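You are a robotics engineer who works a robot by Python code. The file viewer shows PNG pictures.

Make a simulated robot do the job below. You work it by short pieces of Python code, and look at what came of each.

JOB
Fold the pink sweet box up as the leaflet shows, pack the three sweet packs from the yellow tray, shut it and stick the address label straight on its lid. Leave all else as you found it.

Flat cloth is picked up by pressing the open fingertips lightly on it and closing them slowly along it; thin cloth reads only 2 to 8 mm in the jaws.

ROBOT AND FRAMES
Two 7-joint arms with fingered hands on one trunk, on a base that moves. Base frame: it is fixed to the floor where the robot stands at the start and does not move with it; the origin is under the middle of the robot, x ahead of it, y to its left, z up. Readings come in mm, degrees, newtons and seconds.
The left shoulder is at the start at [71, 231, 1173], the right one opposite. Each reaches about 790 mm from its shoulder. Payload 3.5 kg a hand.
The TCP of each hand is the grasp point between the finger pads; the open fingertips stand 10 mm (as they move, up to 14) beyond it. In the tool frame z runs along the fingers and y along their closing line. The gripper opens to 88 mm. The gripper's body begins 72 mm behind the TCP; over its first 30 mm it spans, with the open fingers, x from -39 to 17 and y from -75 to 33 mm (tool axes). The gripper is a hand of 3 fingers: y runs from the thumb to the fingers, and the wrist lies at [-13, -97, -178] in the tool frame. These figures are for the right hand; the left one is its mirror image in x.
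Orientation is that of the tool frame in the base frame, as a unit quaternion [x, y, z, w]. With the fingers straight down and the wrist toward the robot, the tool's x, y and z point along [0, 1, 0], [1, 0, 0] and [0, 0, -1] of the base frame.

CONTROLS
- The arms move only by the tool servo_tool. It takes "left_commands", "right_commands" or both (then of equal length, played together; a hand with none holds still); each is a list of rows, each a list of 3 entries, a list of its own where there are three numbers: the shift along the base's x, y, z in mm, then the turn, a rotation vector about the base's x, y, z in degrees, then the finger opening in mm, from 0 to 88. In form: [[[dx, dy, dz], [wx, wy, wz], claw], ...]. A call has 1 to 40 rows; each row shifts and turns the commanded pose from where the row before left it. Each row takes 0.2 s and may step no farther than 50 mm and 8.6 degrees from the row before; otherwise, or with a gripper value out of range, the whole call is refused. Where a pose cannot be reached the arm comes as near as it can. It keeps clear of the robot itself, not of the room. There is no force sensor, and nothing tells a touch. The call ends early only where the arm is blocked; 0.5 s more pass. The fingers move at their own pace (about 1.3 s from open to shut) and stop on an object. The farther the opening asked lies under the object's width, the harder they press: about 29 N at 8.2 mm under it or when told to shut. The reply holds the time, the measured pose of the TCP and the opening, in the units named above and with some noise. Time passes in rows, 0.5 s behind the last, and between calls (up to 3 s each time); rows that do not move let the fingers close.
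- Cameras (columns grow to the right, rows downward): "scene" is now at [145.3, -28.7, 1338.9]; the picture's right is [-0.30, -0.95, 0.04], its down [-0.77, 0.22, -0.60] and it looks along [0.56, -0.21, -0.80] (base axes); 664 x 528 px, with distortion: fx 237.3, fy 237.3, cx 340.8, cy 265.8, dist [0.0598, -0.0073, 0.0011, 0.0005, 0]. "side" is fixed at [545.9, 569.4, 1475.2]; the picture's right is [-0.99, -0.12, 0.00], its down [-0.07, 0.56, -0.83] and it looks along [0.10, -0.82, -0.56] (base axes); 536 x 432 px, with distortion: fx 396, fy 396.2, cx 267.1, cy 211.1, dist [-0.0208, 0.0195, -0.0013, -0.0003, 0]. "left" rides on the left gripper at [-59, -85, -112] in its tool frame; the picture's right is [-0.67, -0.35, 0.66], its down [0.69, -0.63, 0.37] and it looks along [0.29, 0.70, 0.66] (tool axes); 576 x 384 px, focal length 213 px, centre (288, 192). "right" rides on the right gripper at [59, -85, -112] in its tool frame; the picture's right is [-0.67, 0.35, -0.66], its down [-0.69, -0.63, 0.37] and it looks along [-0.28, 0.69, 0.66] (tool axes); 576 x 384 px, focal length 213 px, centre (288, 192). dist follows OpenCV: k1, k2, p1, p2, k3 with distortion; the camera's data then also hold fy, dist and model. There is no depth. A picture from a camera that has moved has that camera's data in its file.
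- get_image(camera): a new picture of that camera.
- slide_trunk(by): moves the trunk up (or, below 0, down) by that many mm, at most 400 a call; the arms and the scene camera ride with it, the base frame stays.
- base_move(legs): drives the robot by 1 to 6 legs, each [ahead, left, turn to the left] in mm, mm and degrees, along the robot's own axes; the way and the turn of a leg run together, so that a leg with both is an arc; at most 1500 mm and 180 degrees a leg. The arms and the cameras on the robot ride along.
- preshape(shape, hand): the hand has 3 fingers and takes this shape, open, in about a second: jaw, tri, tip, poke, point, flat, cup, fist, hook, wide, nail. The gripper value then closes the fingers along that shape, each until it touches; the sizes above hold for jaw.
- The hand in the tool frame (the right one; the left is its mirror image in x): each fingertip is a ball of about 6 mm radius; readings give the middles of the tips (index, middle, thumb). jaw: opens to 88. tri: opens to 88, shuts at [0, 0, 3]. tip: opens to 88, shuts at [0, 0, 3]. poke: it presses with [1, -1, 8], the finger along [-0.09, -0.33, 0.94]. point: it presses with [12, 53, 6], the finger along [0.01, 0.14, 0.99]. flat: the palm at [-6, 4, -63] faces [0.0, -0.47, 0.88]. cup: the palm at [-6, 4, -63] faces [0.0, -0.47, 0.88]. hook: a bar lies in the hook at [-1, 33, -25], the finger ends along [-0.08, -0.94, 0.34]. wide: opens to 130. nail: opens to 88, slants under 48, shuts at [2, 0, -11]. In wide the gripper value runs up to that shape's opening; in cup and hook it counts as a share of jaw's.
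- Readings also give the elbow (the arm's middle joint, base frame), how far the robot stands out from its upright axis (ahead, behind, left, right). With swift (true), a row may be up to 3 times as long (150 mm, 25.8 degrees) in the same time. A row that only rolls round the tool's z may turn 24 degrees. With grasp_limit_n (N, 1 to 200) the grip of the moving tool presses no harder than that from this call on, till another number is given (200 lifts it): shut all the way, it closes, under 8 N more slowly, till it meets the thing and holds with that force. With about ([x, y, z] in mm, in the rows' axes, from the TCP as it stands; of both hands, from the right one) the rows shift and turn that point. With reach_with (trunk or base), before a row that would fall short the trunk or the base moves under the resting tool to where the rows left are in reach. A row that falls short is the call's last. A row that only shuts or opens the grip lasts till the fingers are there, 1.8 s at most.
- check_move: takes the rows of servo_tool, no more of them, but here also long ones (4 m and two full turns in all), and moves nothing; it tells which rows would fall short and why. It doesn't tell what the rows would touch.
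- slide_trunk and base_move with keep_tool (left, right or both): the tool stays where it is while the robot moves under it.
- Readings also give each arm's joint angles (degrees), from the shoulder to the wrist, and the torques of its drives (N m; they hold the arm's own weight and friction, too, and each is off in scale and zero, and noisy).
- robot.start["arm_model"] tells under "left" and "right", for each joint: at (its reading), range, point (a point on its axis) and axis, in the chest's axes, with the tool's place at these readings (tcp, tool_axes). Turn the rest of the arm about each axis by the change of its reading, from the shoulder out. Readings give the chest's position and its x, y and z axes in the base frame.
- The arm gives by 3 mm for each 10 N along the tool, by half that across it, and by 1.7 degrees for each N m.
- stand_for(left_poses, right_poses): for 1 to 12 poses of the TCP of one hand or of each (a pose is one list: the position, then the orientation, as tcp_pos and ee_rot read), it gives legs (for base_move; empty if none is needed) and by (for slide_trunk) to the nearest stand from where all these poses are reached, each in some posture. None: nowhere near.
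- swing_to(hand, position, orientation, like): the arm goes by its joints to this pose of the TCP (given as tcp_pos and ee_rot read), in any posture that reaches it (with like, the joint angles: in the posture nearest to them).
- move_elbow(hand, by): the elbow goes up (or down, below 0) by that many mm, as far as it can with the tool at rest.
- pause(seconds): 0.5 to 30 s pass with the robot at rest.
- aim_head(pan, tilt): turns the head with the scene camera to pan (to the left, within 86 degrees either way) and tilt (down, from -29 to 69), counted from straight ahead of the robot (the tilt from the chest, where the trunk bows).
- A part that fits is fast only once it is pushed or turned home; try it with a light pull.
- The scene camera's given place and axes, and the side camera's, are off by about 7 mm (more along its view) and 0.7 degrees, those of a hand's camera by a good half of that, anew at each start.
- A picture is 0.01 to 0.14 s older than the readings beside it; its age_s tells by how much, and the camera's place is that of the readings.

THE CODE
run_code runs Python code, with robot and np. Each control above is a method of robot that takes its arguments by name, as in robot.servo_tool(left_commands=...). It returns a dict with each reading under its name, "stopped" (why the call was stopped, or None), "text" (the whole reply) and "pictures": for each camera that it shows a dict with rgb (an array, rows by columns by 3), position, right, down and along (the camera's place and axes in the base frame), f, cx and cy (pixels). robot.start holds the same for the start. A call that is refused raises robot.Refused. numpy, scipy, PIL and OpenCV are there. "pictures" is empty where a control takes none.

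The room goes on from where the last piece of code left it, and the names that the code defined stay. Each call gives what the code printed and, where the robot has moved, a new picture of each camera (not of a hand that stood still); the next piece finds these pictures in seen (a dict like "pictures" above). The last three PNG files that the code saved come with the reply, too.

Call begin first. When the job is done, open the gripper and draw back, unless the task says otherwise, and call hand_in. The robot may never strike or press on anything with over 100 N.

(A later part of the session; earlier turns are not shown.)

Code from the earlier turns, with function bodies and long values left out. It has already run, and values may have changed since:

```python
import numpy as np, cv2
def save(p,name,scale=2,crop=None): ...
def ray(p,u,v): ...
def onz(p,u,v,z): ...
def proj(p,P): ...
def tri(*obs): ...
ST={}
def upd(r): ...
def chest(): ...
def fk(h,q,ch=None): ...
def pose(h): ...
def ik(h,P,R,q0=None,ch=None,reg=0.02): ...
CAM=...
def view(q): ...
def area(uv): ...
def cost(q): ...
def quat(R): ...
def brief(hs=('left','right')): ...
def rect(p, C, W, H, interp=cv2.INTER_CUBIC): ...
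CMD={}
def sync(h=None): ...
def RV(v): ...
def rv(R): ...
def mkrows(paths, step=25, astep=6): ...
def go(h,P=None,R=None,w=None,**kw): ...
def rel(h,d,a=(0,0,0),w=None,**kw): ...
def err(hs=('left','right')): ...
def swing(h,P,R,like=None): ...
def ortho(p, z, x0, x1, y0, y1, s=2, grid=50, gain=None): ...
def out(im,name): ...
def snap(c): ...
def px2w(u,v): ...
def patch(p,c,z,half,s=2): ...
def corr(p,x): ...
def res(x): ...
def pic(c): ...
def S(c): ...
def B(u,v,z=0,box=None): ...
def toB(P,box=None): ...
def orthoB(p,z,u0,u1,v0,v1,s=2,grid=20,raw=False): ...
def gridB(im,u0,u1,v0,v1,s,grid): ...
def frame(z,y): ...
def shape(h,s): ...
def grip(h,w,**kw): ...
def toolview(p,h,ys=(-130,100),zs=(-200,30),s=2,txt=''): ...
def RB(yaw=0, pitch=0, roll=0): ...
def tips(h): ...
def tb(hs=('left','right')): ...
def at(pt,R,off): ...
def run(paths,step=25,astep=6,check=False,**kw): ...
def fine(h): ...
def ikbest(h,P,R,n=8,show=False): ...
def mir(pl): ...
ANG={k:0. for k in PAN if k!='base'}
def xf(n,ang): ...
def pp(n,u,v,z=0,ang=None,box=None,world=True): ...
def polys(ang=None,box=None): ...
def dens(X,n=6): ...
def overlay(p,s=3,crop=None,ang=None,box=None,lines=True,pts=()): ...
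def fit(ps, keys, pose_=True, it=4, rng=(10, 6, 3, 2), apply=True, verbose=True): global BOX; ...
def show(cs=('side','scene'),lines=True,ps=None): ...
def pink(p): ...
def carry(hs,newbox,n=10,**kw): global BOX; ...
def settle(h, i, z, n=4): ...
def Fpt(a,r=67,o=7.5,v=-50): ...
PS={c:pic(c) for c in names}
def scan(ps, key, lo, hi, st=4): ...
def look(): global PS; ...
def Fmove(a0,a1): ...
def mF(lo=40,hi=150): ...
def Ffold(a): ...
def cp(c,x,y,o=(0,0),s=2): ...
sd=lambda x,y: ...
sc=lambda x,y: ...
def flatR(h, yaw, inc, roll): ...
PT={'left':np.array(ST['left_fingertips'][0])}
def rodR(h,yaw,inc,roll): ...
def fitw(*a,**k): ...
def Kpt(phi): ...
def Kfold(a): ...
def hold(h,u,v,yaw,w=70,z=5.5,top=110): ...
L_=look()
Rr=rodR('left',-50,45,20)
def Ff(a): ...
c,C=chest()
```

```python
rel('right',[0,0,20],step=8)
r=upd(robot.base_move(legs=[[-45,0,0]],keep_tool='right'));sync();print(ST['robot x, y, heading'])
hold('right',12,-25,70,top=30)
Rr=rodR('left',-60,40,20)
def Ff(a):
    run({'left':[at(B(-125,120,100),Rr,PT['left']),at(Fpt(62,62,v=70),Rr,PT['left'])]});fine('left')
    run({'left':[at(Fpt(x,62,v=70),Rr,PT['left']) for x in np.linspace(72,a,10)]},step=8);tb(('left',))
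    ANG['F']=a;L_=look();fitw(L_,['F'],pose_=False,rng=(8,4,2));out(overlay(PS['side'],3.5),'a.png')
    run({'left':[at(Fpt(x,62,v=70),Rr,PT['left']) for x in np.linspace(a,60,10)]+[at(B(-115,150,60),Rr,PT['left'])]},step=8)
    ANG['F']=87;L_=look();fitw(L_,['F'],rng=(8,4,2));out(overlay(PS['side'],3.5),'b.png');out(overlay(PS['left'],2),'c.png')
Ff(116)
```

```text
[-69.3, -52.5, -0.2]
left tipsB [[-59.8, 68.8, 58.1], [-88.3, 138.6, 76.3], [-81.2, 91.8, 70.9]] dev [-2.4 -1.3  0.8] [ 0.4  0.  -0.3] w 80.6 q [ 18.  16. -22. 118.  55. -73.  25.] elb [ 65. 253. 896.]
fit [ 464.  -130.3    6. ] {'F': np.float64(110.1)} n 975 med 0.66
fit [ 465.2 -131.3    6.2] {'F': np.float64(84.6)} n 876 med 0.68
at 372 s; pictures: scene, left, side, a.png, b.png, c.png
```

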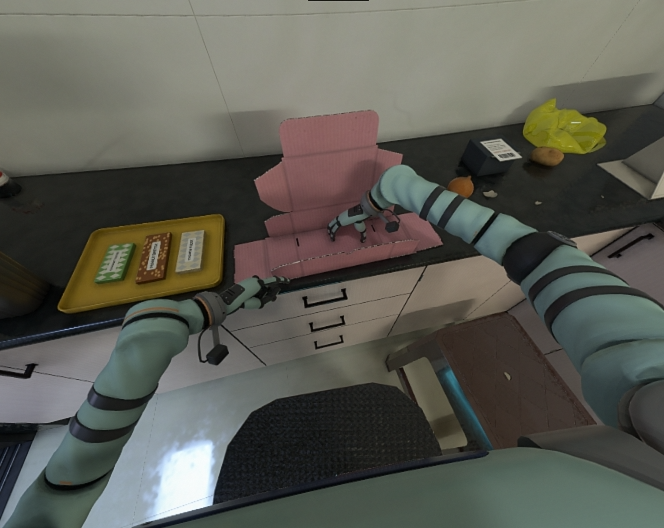

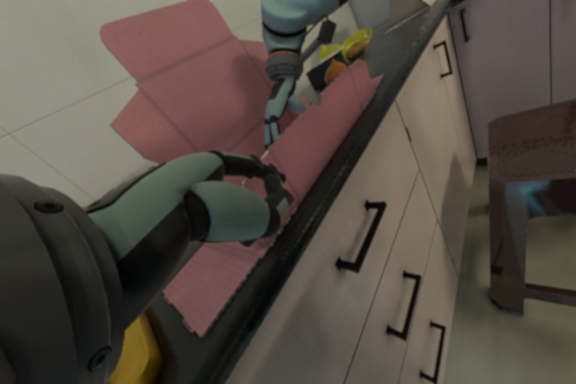

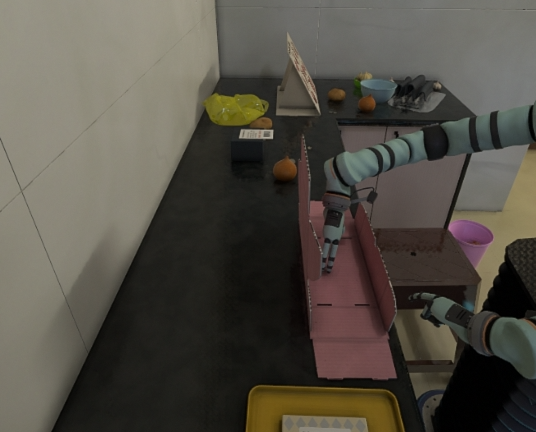

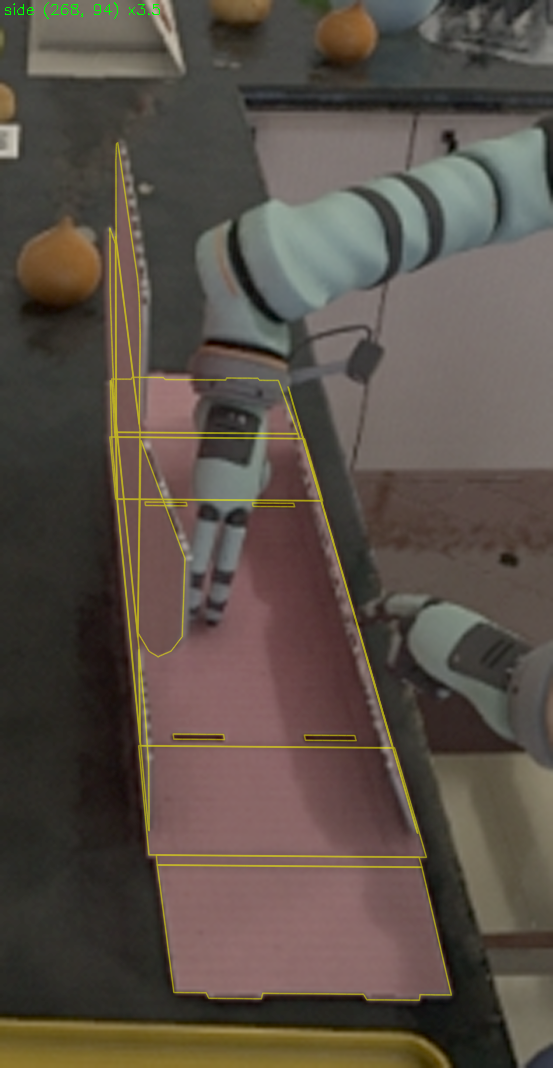

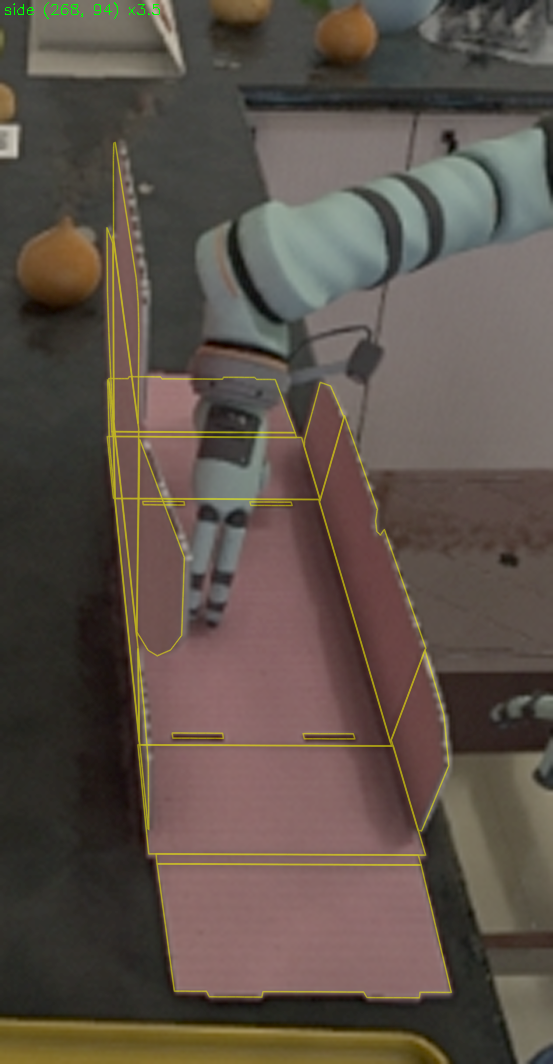

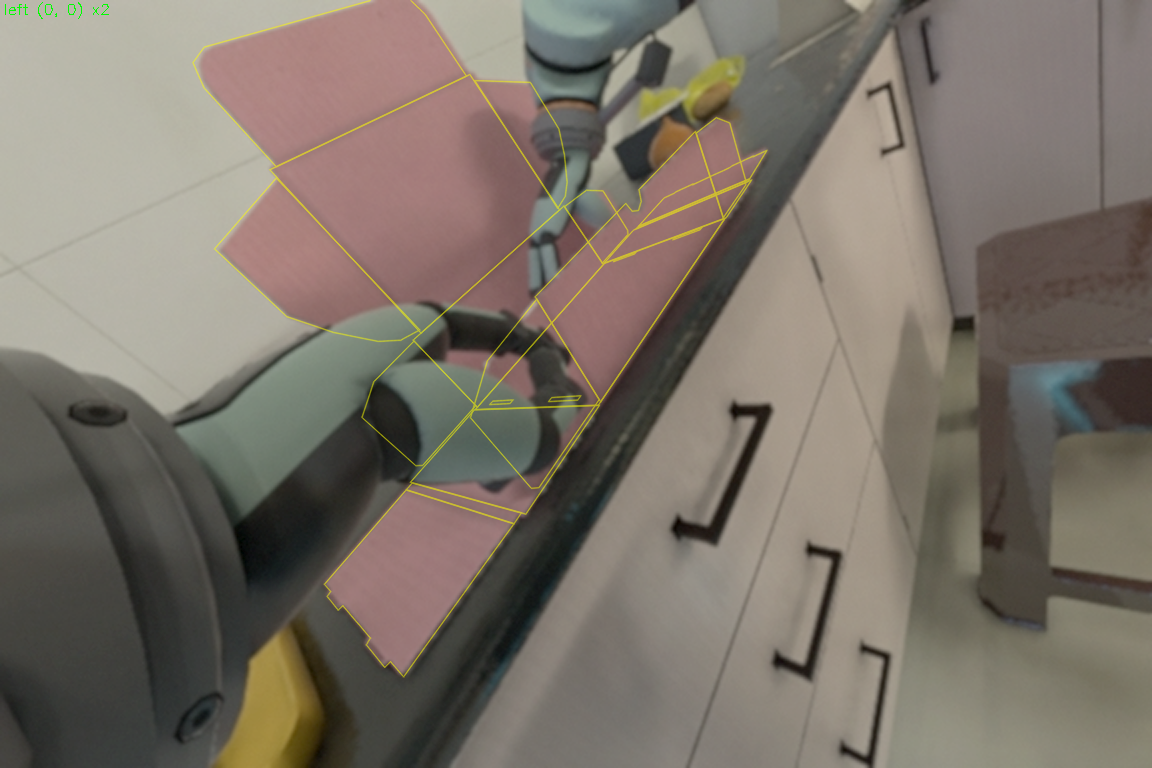

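```python
Ff(122)
SG={'left':1,'right':-1};SN={'left':'l','right':'r'}
def Ept(h,wall,phi,r=52,z=38,o=7.5,inc=28,yaw=None):
    s=SG[h];n=('fe' if wall=='F' else 'ke')+SN[h];u=-75-z if wall=='F' else 74+z
    P=pp(n,u,s*(115+r),-1-o,ang={n:phi})
    if yaw is None: yaw=np.interp(phi,[0,60,130],[55,75,90] if wall=='F' else [112,100,85])
    return at(P,rodR(h,-s*yaw,inc,20),PT[h])
q=np.array(ST['left_joint angles'])
for w_ in 'FK':
  for phi in (-15,40,90,125):
    q,e=ik('left',*Ept('left',w_,phi),q0=q);print(w_,phi,q.round(0),round(e,1),fk('left',q)[2][3].round(0))
```

```text
left tipsB [[-52.3, 69.4, 56.0], [-80.3, 140.0, 73.2], [-73.4, 93.1, 68.3]] dev [-0.6 -0.5  0.5] [-0.2 -0.4 -0.3] w 80.6 q [ 19.  18. -23. 116.  55. -69.  24.] elb [ 75. 263. 898.]
fit [ 465.2 -131.3    6.2] {'F': np.float64(119.3)} n 903 med 0.9
fit [ 465.7 -129.9    6.3] {'F': np.float64(87.8)} n 902 med 0.67
F -15 [ -4.  26. -17. 123.  62. -42.  -0.] 0.0 [-53. 318. 903.]
F 40 [ 11.  30. -15. 106.  93. -52. -19.] 0.0 [ 31. 332. 915.]
F 90 [ 25.  27. -17.  89. 109. -65. -29.] 0.0 [103. 306. 927.]
F 125 [ 31.  24. -20.  82. 114. -71. -32.] 0.0 [133. 286. 935.]
K -15 [  68.   21.  -16.   11.  133. -104.  -62.] 52.4 [ 270.  222. 1078.]
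K 40 [  66.   20.  -17.   11.  140. -110.  -57.] 4.7 [ 264.  224. 1065.]
K 90 [ 43.  24. -17.  59. 127. -85. -41.] 0.0 [188. 272. 973.]
K 125 [ 39.  21. -17.  67. 116. -72. -37.] 0.0 [172. 265. 955.]
at 382 s; pictures: scene, side, a.png, b.png, c.png
```

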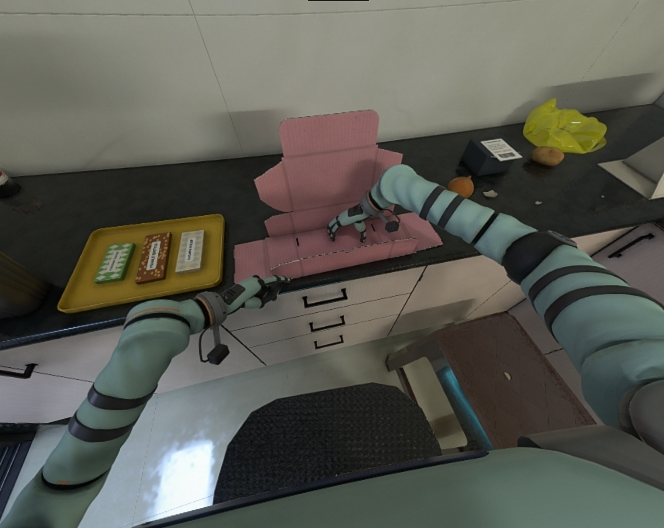

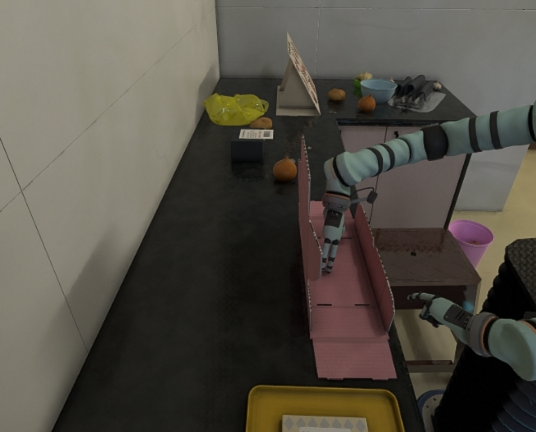

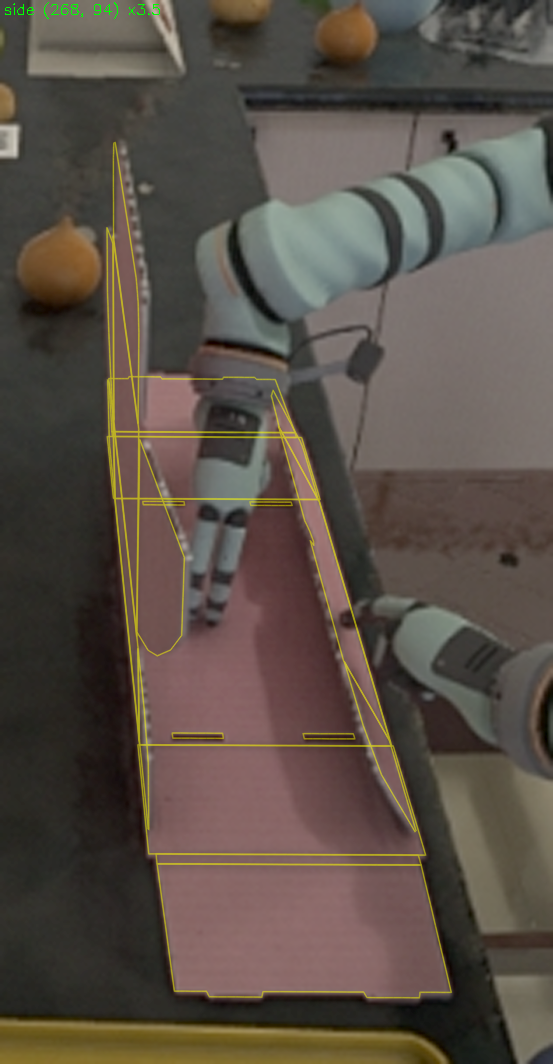

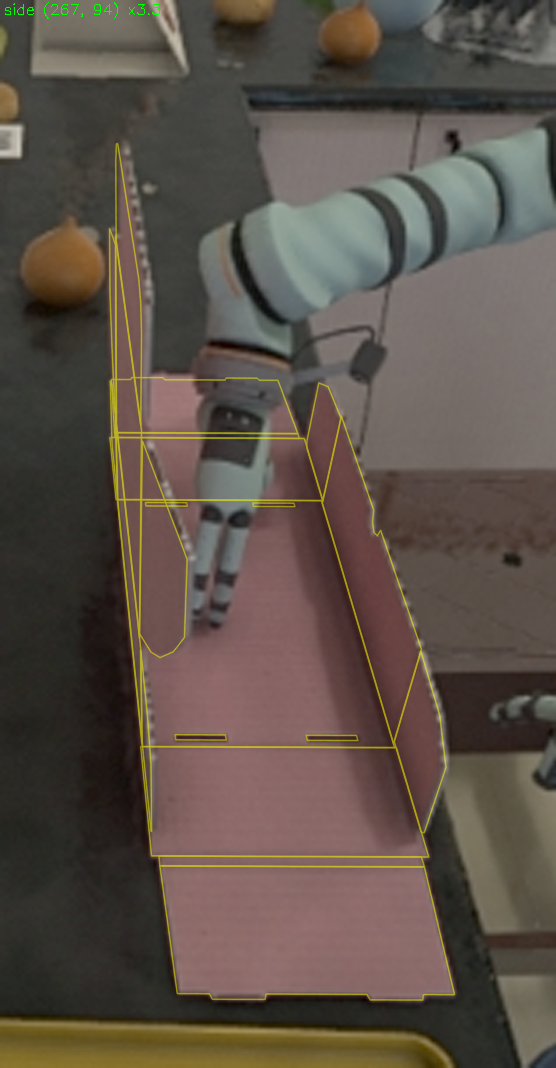

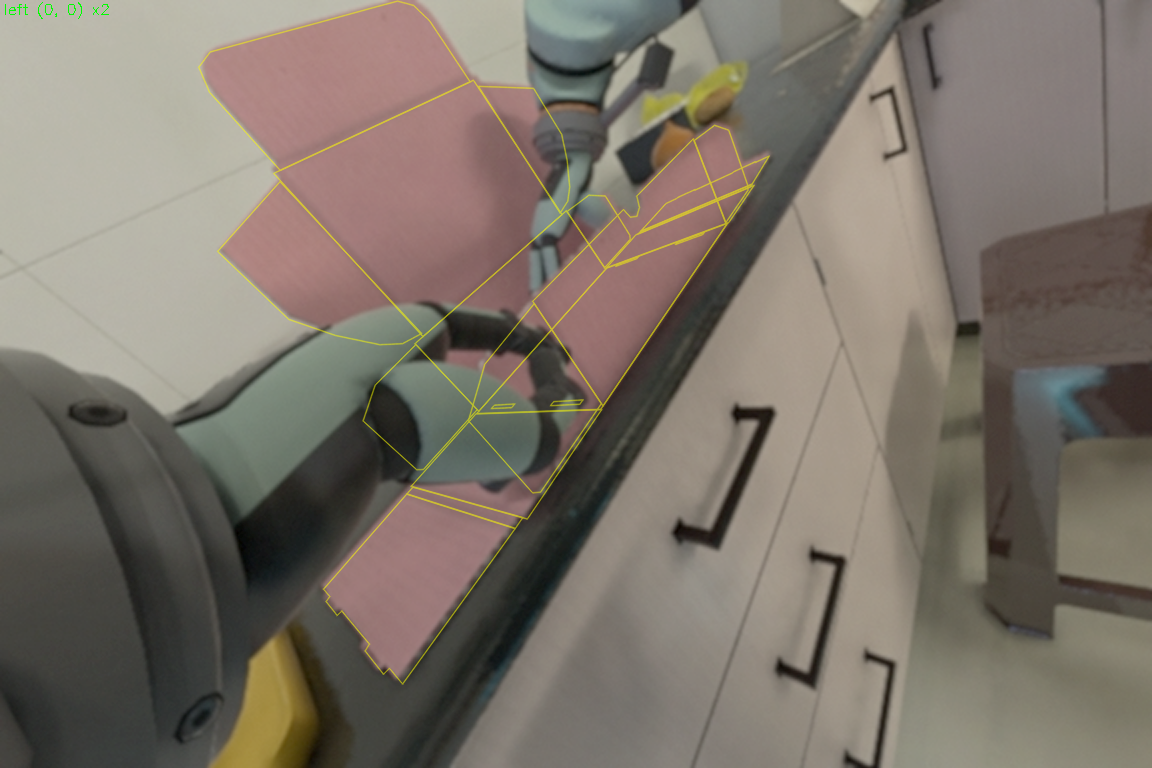

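```python
def Ept(h,wall,phi,r=52,z=40,o=7.5,inc=34,yaw=None):
    s=SG[h];n=('fe' if wall=='F' else 'ke')+SN[h];u=-75-z if wall=='F' else 74+z
    P=pp(n,u,s*(115+r),-1-o,ang={n:phi})
    if yaw is None: yaw=np.interp(phi,[0,60,130],[55,75,90] if wall=='F' else [108,98,85])
    return at(P,rodR(h,-s*yaw,inc,20),PT[h])
def ear(h,wall,a,a0=-15,back=65):
    n=('fe' if wall=='F' else 'ke')+SN[h]
    run({h:[Ept(h,wall,a0)]});fine(h)
    run({h:[Ept(h,wall,x) for x in np.arange(a0+7,a,7)]+[Ept(h,wall,a)]},step=8);tb((h,))
    ANG[n]=a;L_=look();out(overlay(PS['side'],3.5),'a.png')
    run({h:[Ept(h,wall,x) for x in np.arange(a-7,back,-7)]},step=8)
    ANG[n]=90;L_=look();out(overlay(PS['side'],3.5),'b.png');out(overlay(PS['scene'],4.5),'c.png')
ear('left','F',120)
```

```text
left tipsB [[-29.3, 97.3, 45.4], [-24.9, 175.5, 53.4], [-40.1, 130.3, 53.3]] dev [-2.   1.6  3.6] [-0.4  0.3  0.3] w 80.6 q [ 33.  31. -26.  88. 110. -66. -24.] elb [141. 315. 954.]
at 390 s; pictures: scene, left, side, a.png, b.png, c.png
```

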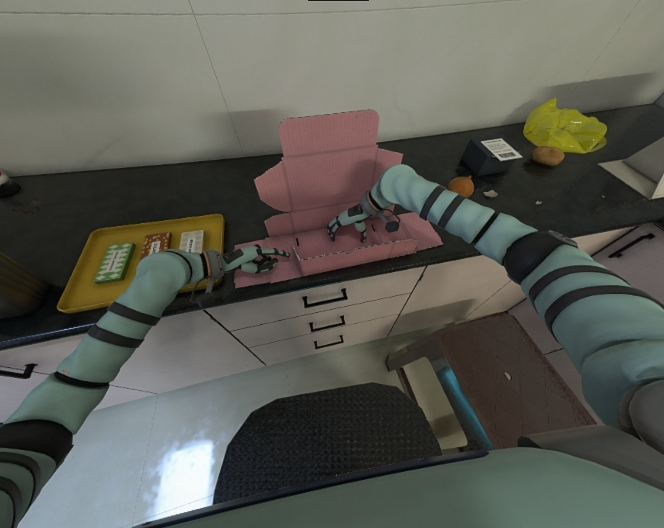

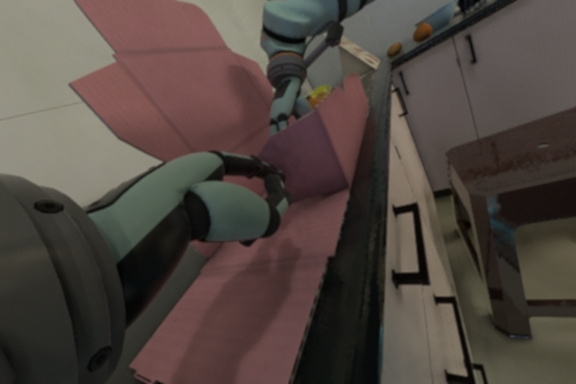

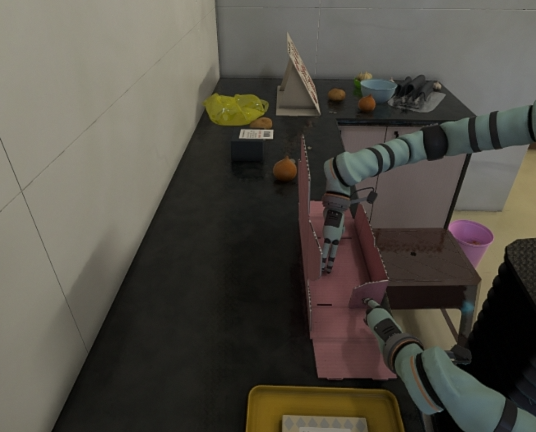

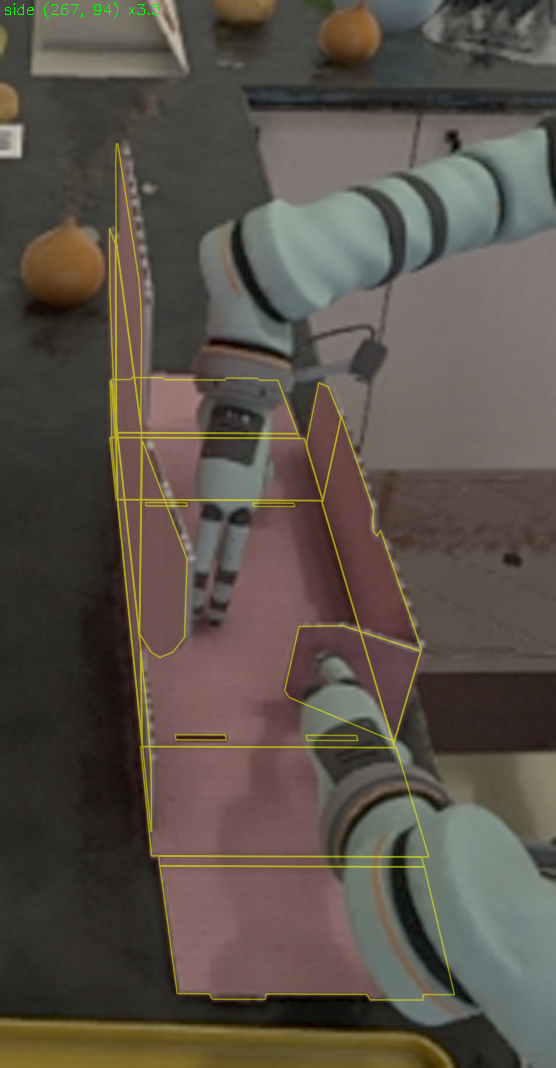

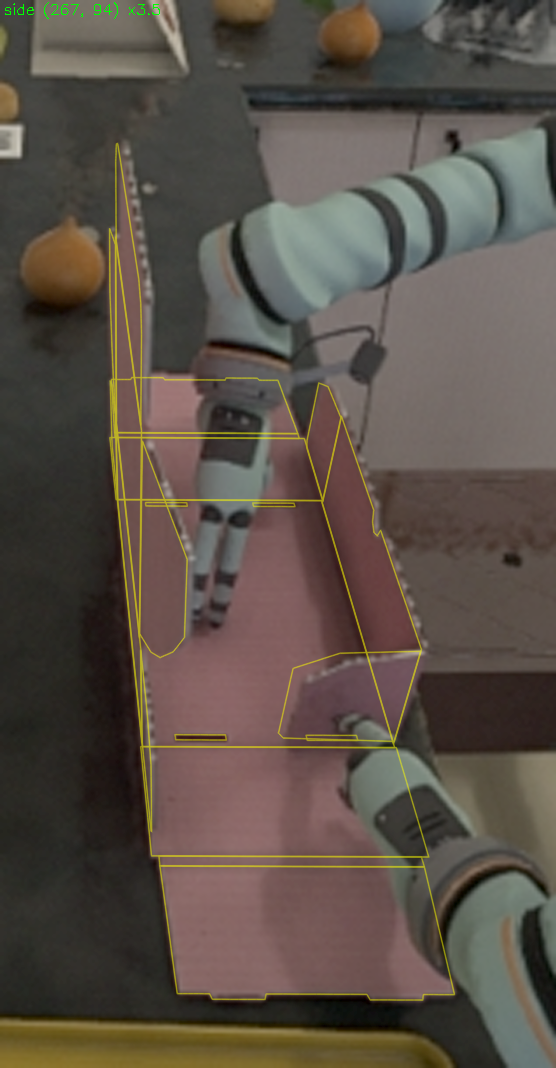

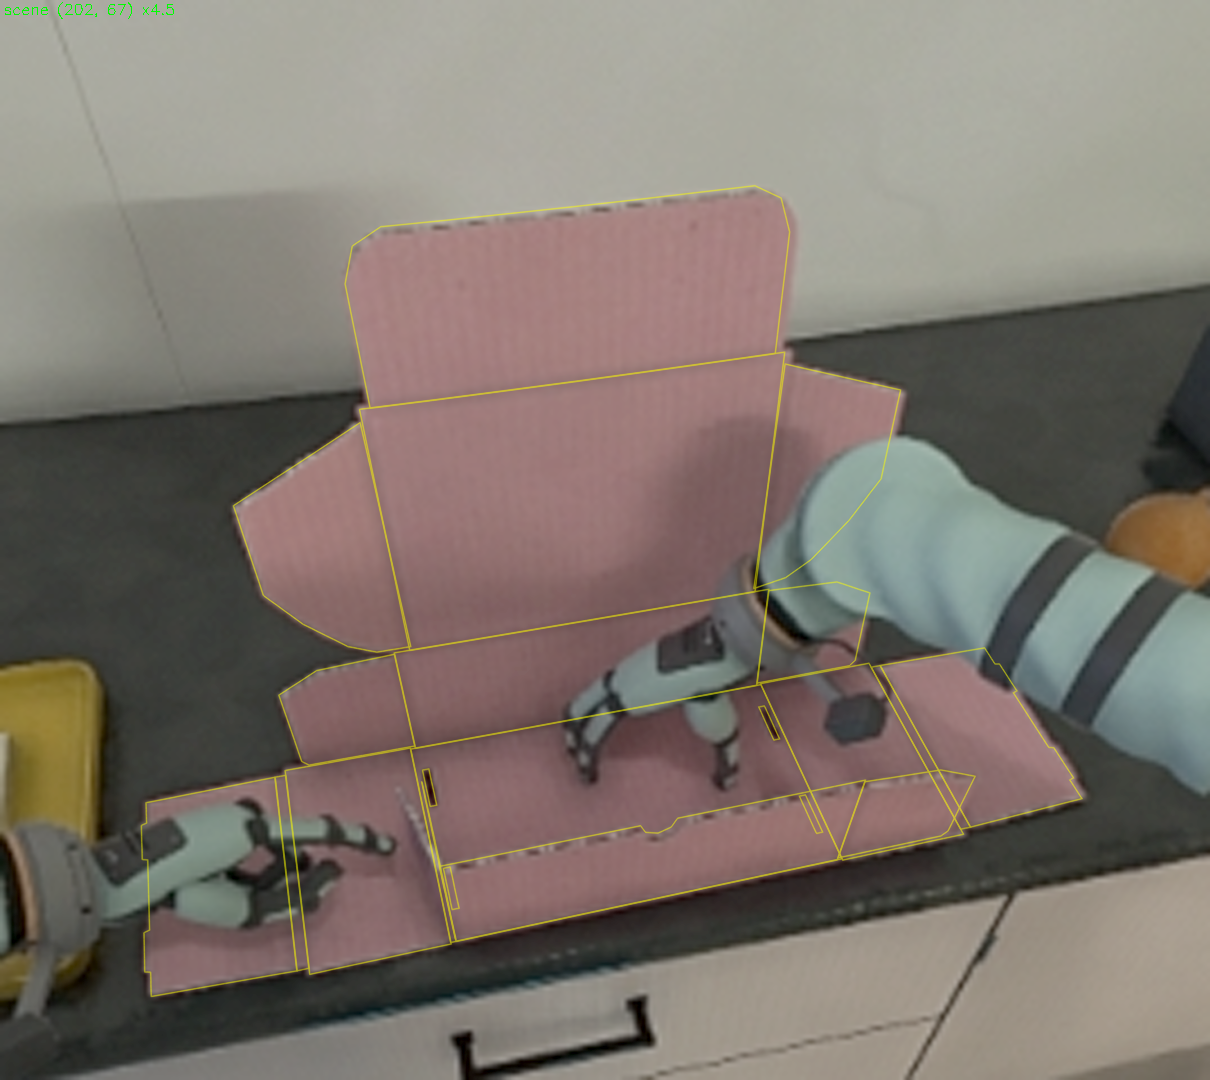

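```python
ear('left','F',129,a0=62)
```

```text
left tipsB [[-32.3, 86.5, 41.1], [-24.4, 164.1, 51.2], [-41.2, 119.5, 51.0]] dev [-0.5 -2.1  1.4] [-0.2  0.1  0.1] w 0.0 q [ 34.  30. -27.  87. 112. -66. -25.] elb [149. 308. 958.]
at 396 s; pictures: scene, left, side, a.png, b.png, c.png
```

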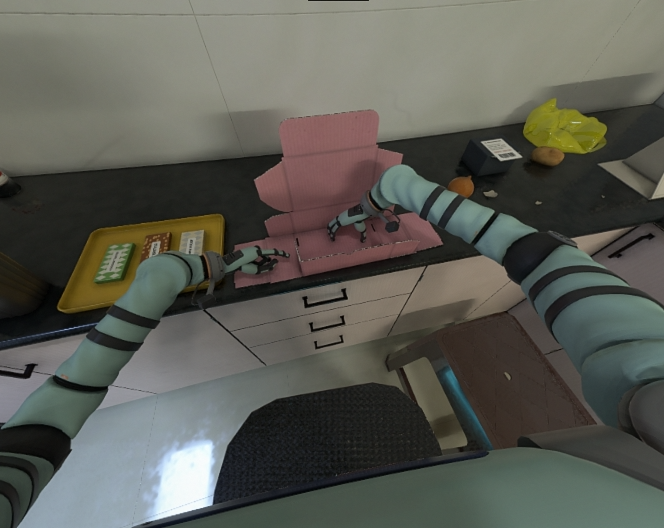

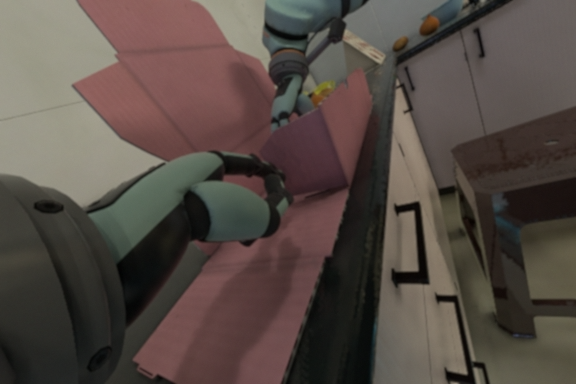

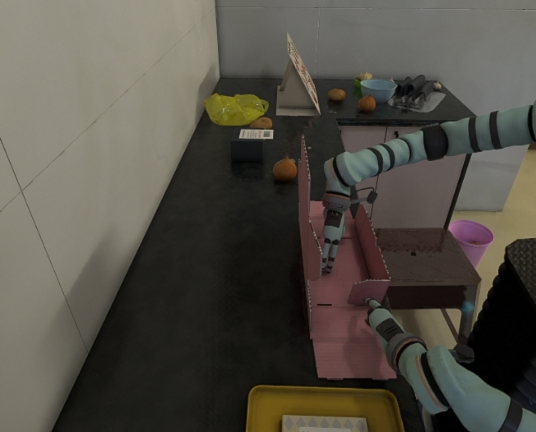

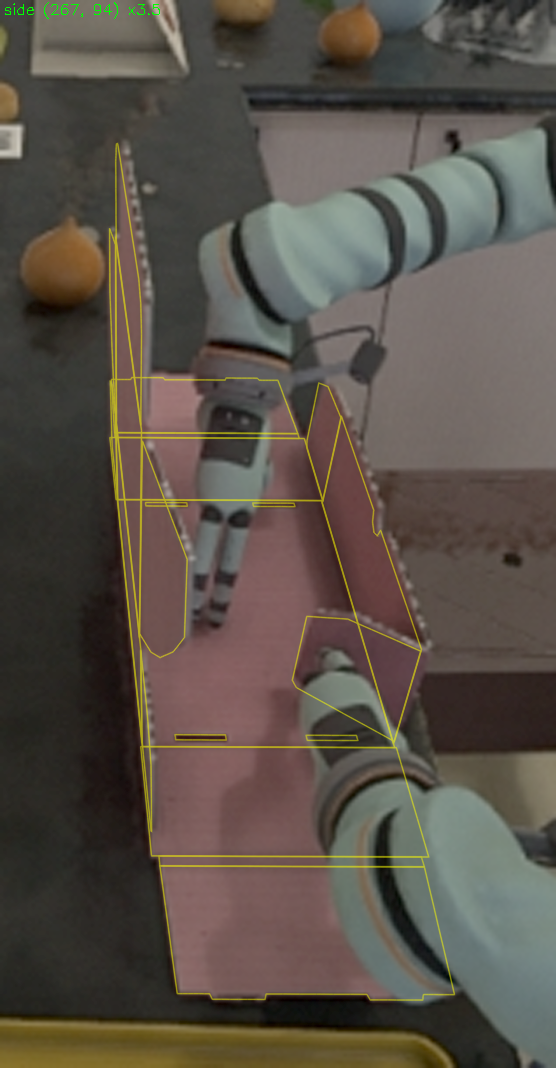

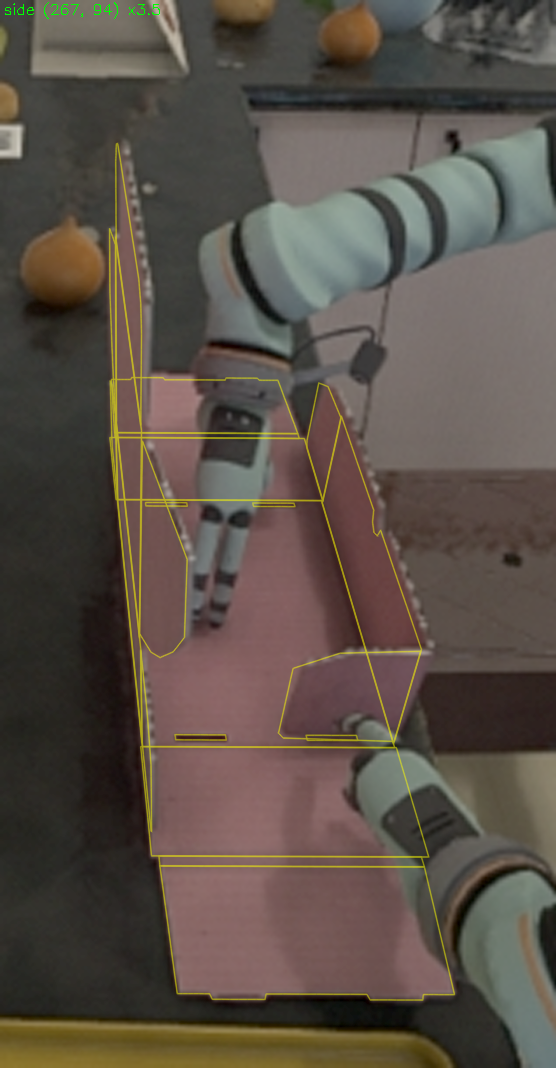

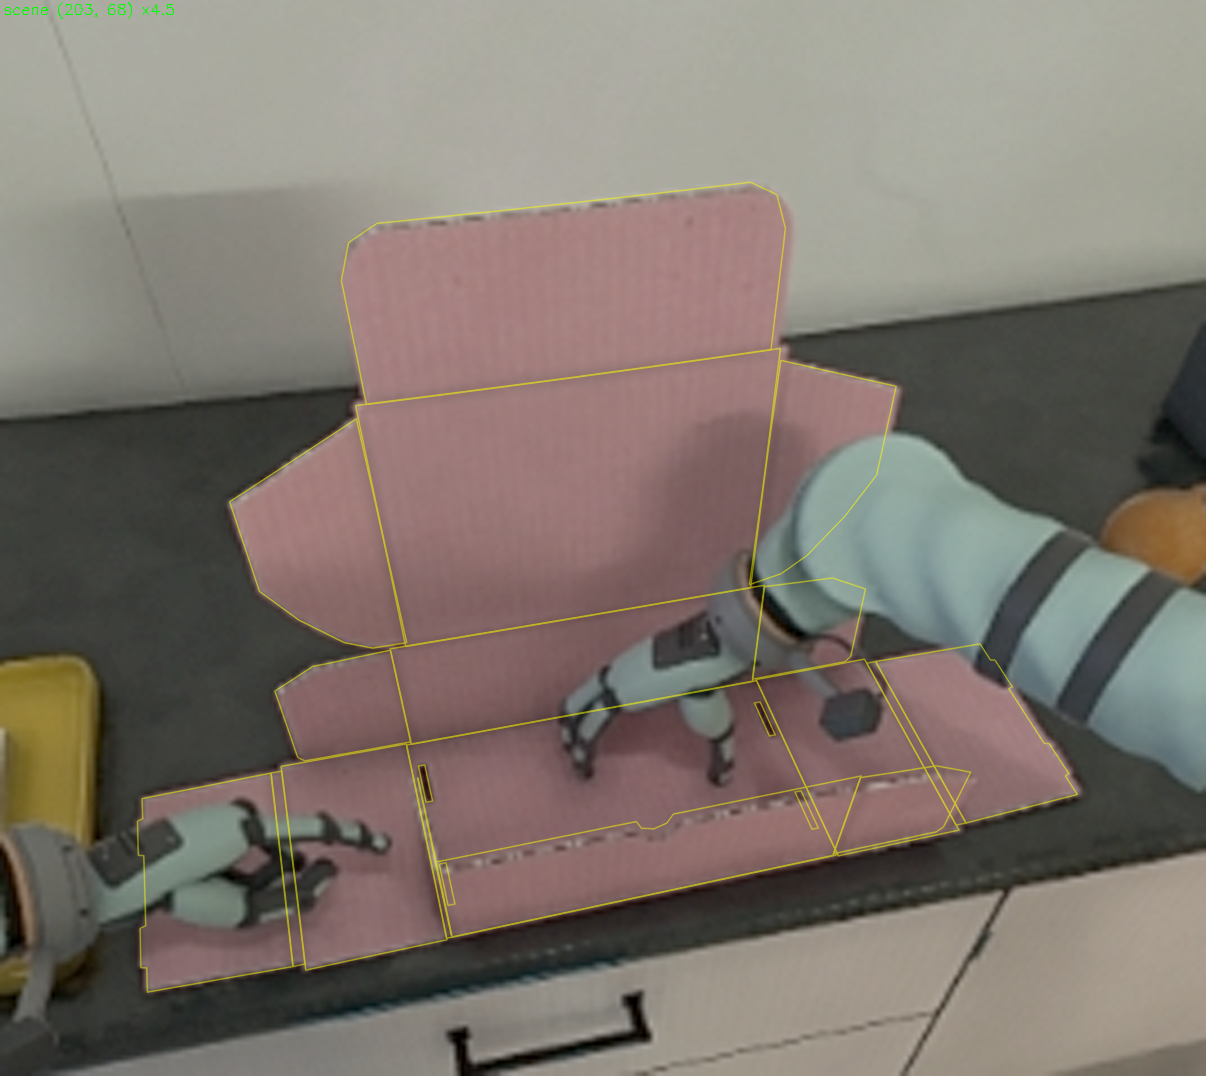

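```python
ANG.update(F=85,fel=89,K=87)
go('left',*at(B(-30,215,75),rodR('left',-85,34,20),PT['left']))
rel('right',[0,0,20],step=8)
r=upd(robot.base_move(legs=[[70,0,0]],keep_tool='both'));sync();print(ST['robot x, y, heading'])
L_=look();fitw(L_,['K','F'],rng=(6,3,2))
hold('right',5,-25,70,top=30)
run({'left':[at(B(20,225,65),rodR('left',-90,34,20),PT['left']),at(B(105,215,50),rodR('left',-103,34,20),PT['left'])]});tb()
ear('left','K',129)
```

```text
[-6.2, -48.7, -0.1]
fit [ 465.5 -131.     6.2] {'K': np.float64(86.9), 'F': np.float64(83.9)} n 905 med 0.72
left tipsB [[104.0, 215.5, 51.5], [130.6, 288.0, 59.9], [103.9, 248.6, 59.7]] dev [ 0.4 -1.2  0.9] [-0.3  0.  -0.1] w 80.8 q [  53.   34.  -24.   42.  146. -107.  -44.] elb [ 292.  303. 1033.]
right tipsB [[13.2, 16.8, 8.5], [26.4, 12.4, 7.6], [-11.6, -61.5, 7.7]] dev [-1.7  2.6  4.9] [ 0.8 -0.3 -0.3] w 69.3 q [ 50.  48. -50.  99.  98. -67. -10.] elb [ 263. -467. 1046.]
left tipsB [[31.0, 88.3, 39.3], [32.9, 165.2, 49.0], [19.8, 119.5, 48.6]] dev [ 0.6 -1.2 -1.5] [-0.1  0.1  0.1] w 80.8 q [ 31.  33. -28.  93. 106. -60. -21.] elb [201. 321. 952.]
at 413 s; pictures: scene, right, left, side, a.png, b.png, c.png
```

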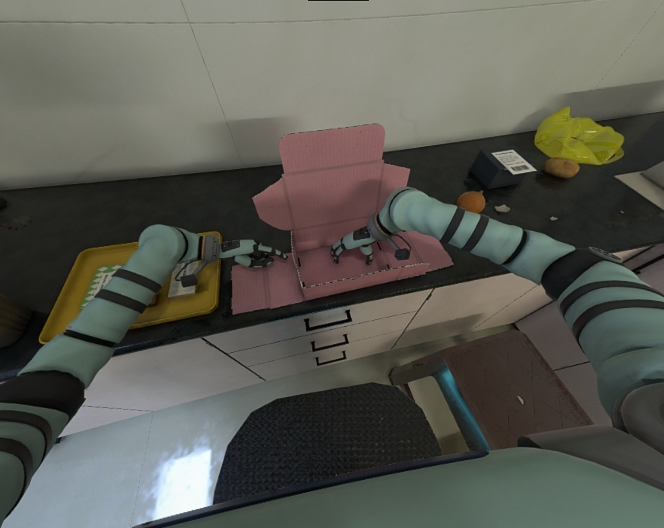

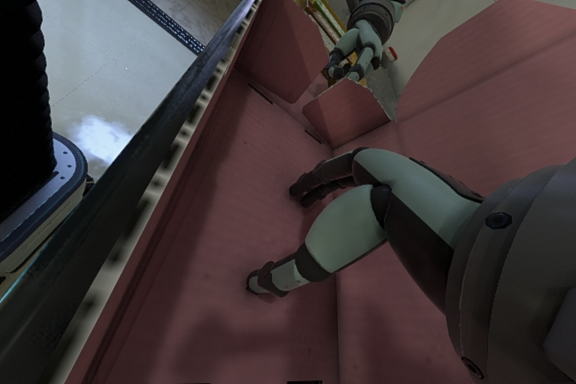

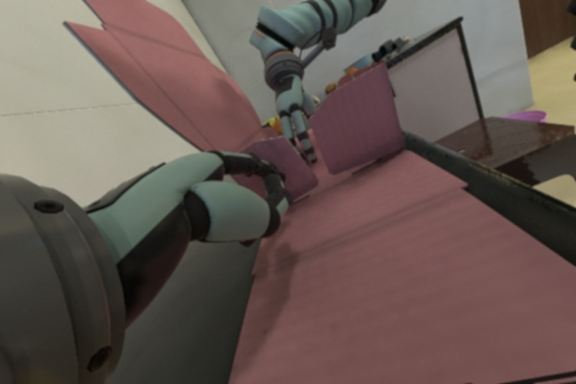

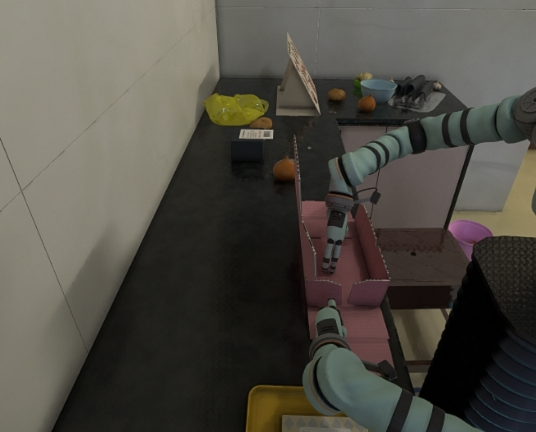

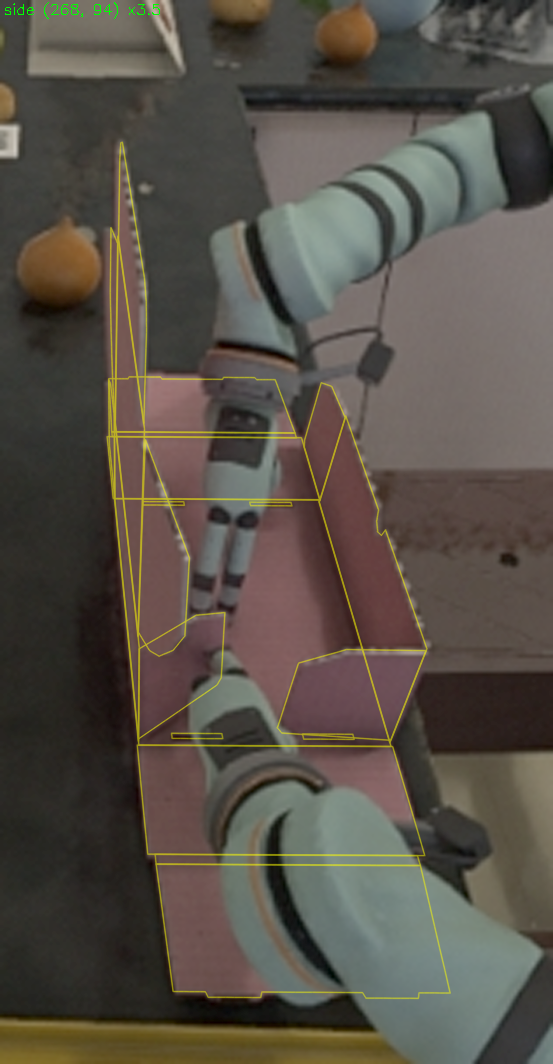

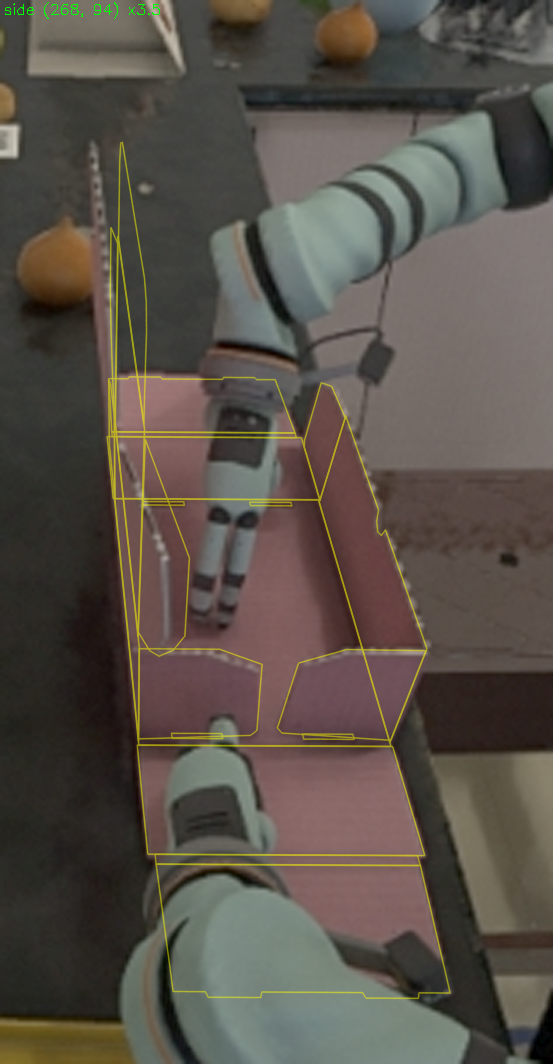

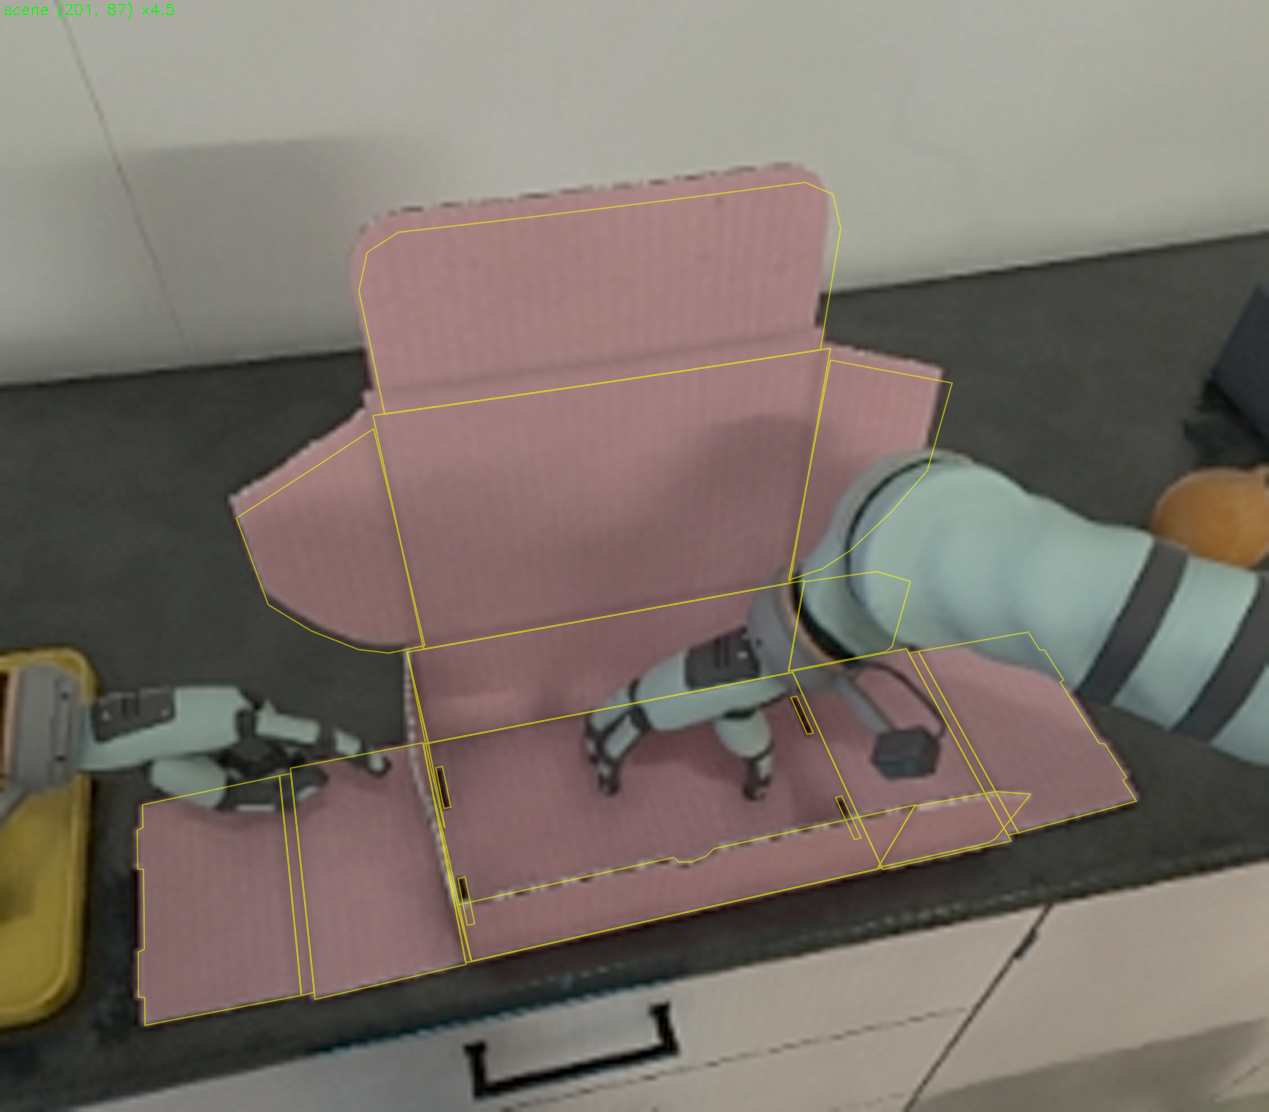

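```python
ANG.update(kel=88,K=84,L=0)
run({'left':[at(B(10,200,60),rodR('left',-90,34,20),PT['left']),(B(-10,230,150),RB(-70))]})
run({'right':[(B(0,-25,110),None),(B(-10,-230,150),RB(80))]})
shape('left','jaw');grip('left',70);shape('right','point')
upd(robot.pause(seconds=.5));PT['right']=np.array(ST['right_fingertips'][0]);print(ST['right_fingertips'])
L_=look();fitw(L_,['K','F'],rng=(6,3,2))
hold('left',0,25,-70,top=120)
def Ept(h,wall,phi,r=52,z=40,o=7.5,inc=42,yaw=None):
    s=SG[h];n=('fe' if wall=='F' else 'ke')+SN[h];u=-75-z if wall=='F' else 74+z
    P=pp(n,u,s*(115+r),-1-o,ang={n:phi})
    if yaw is None: yaw=np.interp(phi,[0,60,130],[62,78,90] if wall=='F' else [104,96,85])
    return at(P,rodR(h,-s*yaw,inc,20),PT[h])
q=ikbest('right',*Ept('right','K',-15),show=True);tb()
P,R=Ept('right','K',-15);print('cam',toB(P+R@CAM['right'][0]),'wrist',toB(P+R@[-13,-97,-178]),'onion',toB([619,-536,878]))
```

```text
[[12.1, 53.8, -0.2], [-7.5, -6.3, -47.8], [15.2, 25.9, -22.3]]
fit [ 465.3 -130.3    6.1] {'K': np.float64(83.8), 'F': np.float64(83.0)} n 1118 med 0.73
442.7 [  70.   34.  -44.   11.  154. -116.  -64.] 42.5 [ 336. -377. 1102.]
443.4 [  70.   33.  -32.   11.  143. -118.  -62.] 42.5 [ 336. -377. 1102.]
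443.7 [  69.   33.  -26.   11.  137. -119.  -62.] 42.5 [ 336. -377. 1102.]
left tipsB [[6.7, -16.3, 5.6], [20.5, -11.4, 5.7], [-17.8, 62.2, 5.8]] dev [-2.8 -1.6  3.9] [-0.3 -0.3  0.5] w 71.6 q [ 56.  24. -55.  94.  71. -73.  26.] elb [ 299.  244. 1008.]
right tipsB [[-11.9, -175.7, 150.8], [-2.8, -238.5, 198.0], [-19.7, -202.8, 172.8]] dev [ 0.4 -0.1  0.3] [0.2 0.2 0. ] w 80.7 q [ 53.  73. -37.  89. 145. -96. -34.] elb [ 214. -544. 1150.]
cam [  69.6 -331.5  105.8] wrist [ 154.2 -364.3  143.9] onion [ 109.6 -419.7   26. ]
at 429 s; pictures: scene, right, left, side
```

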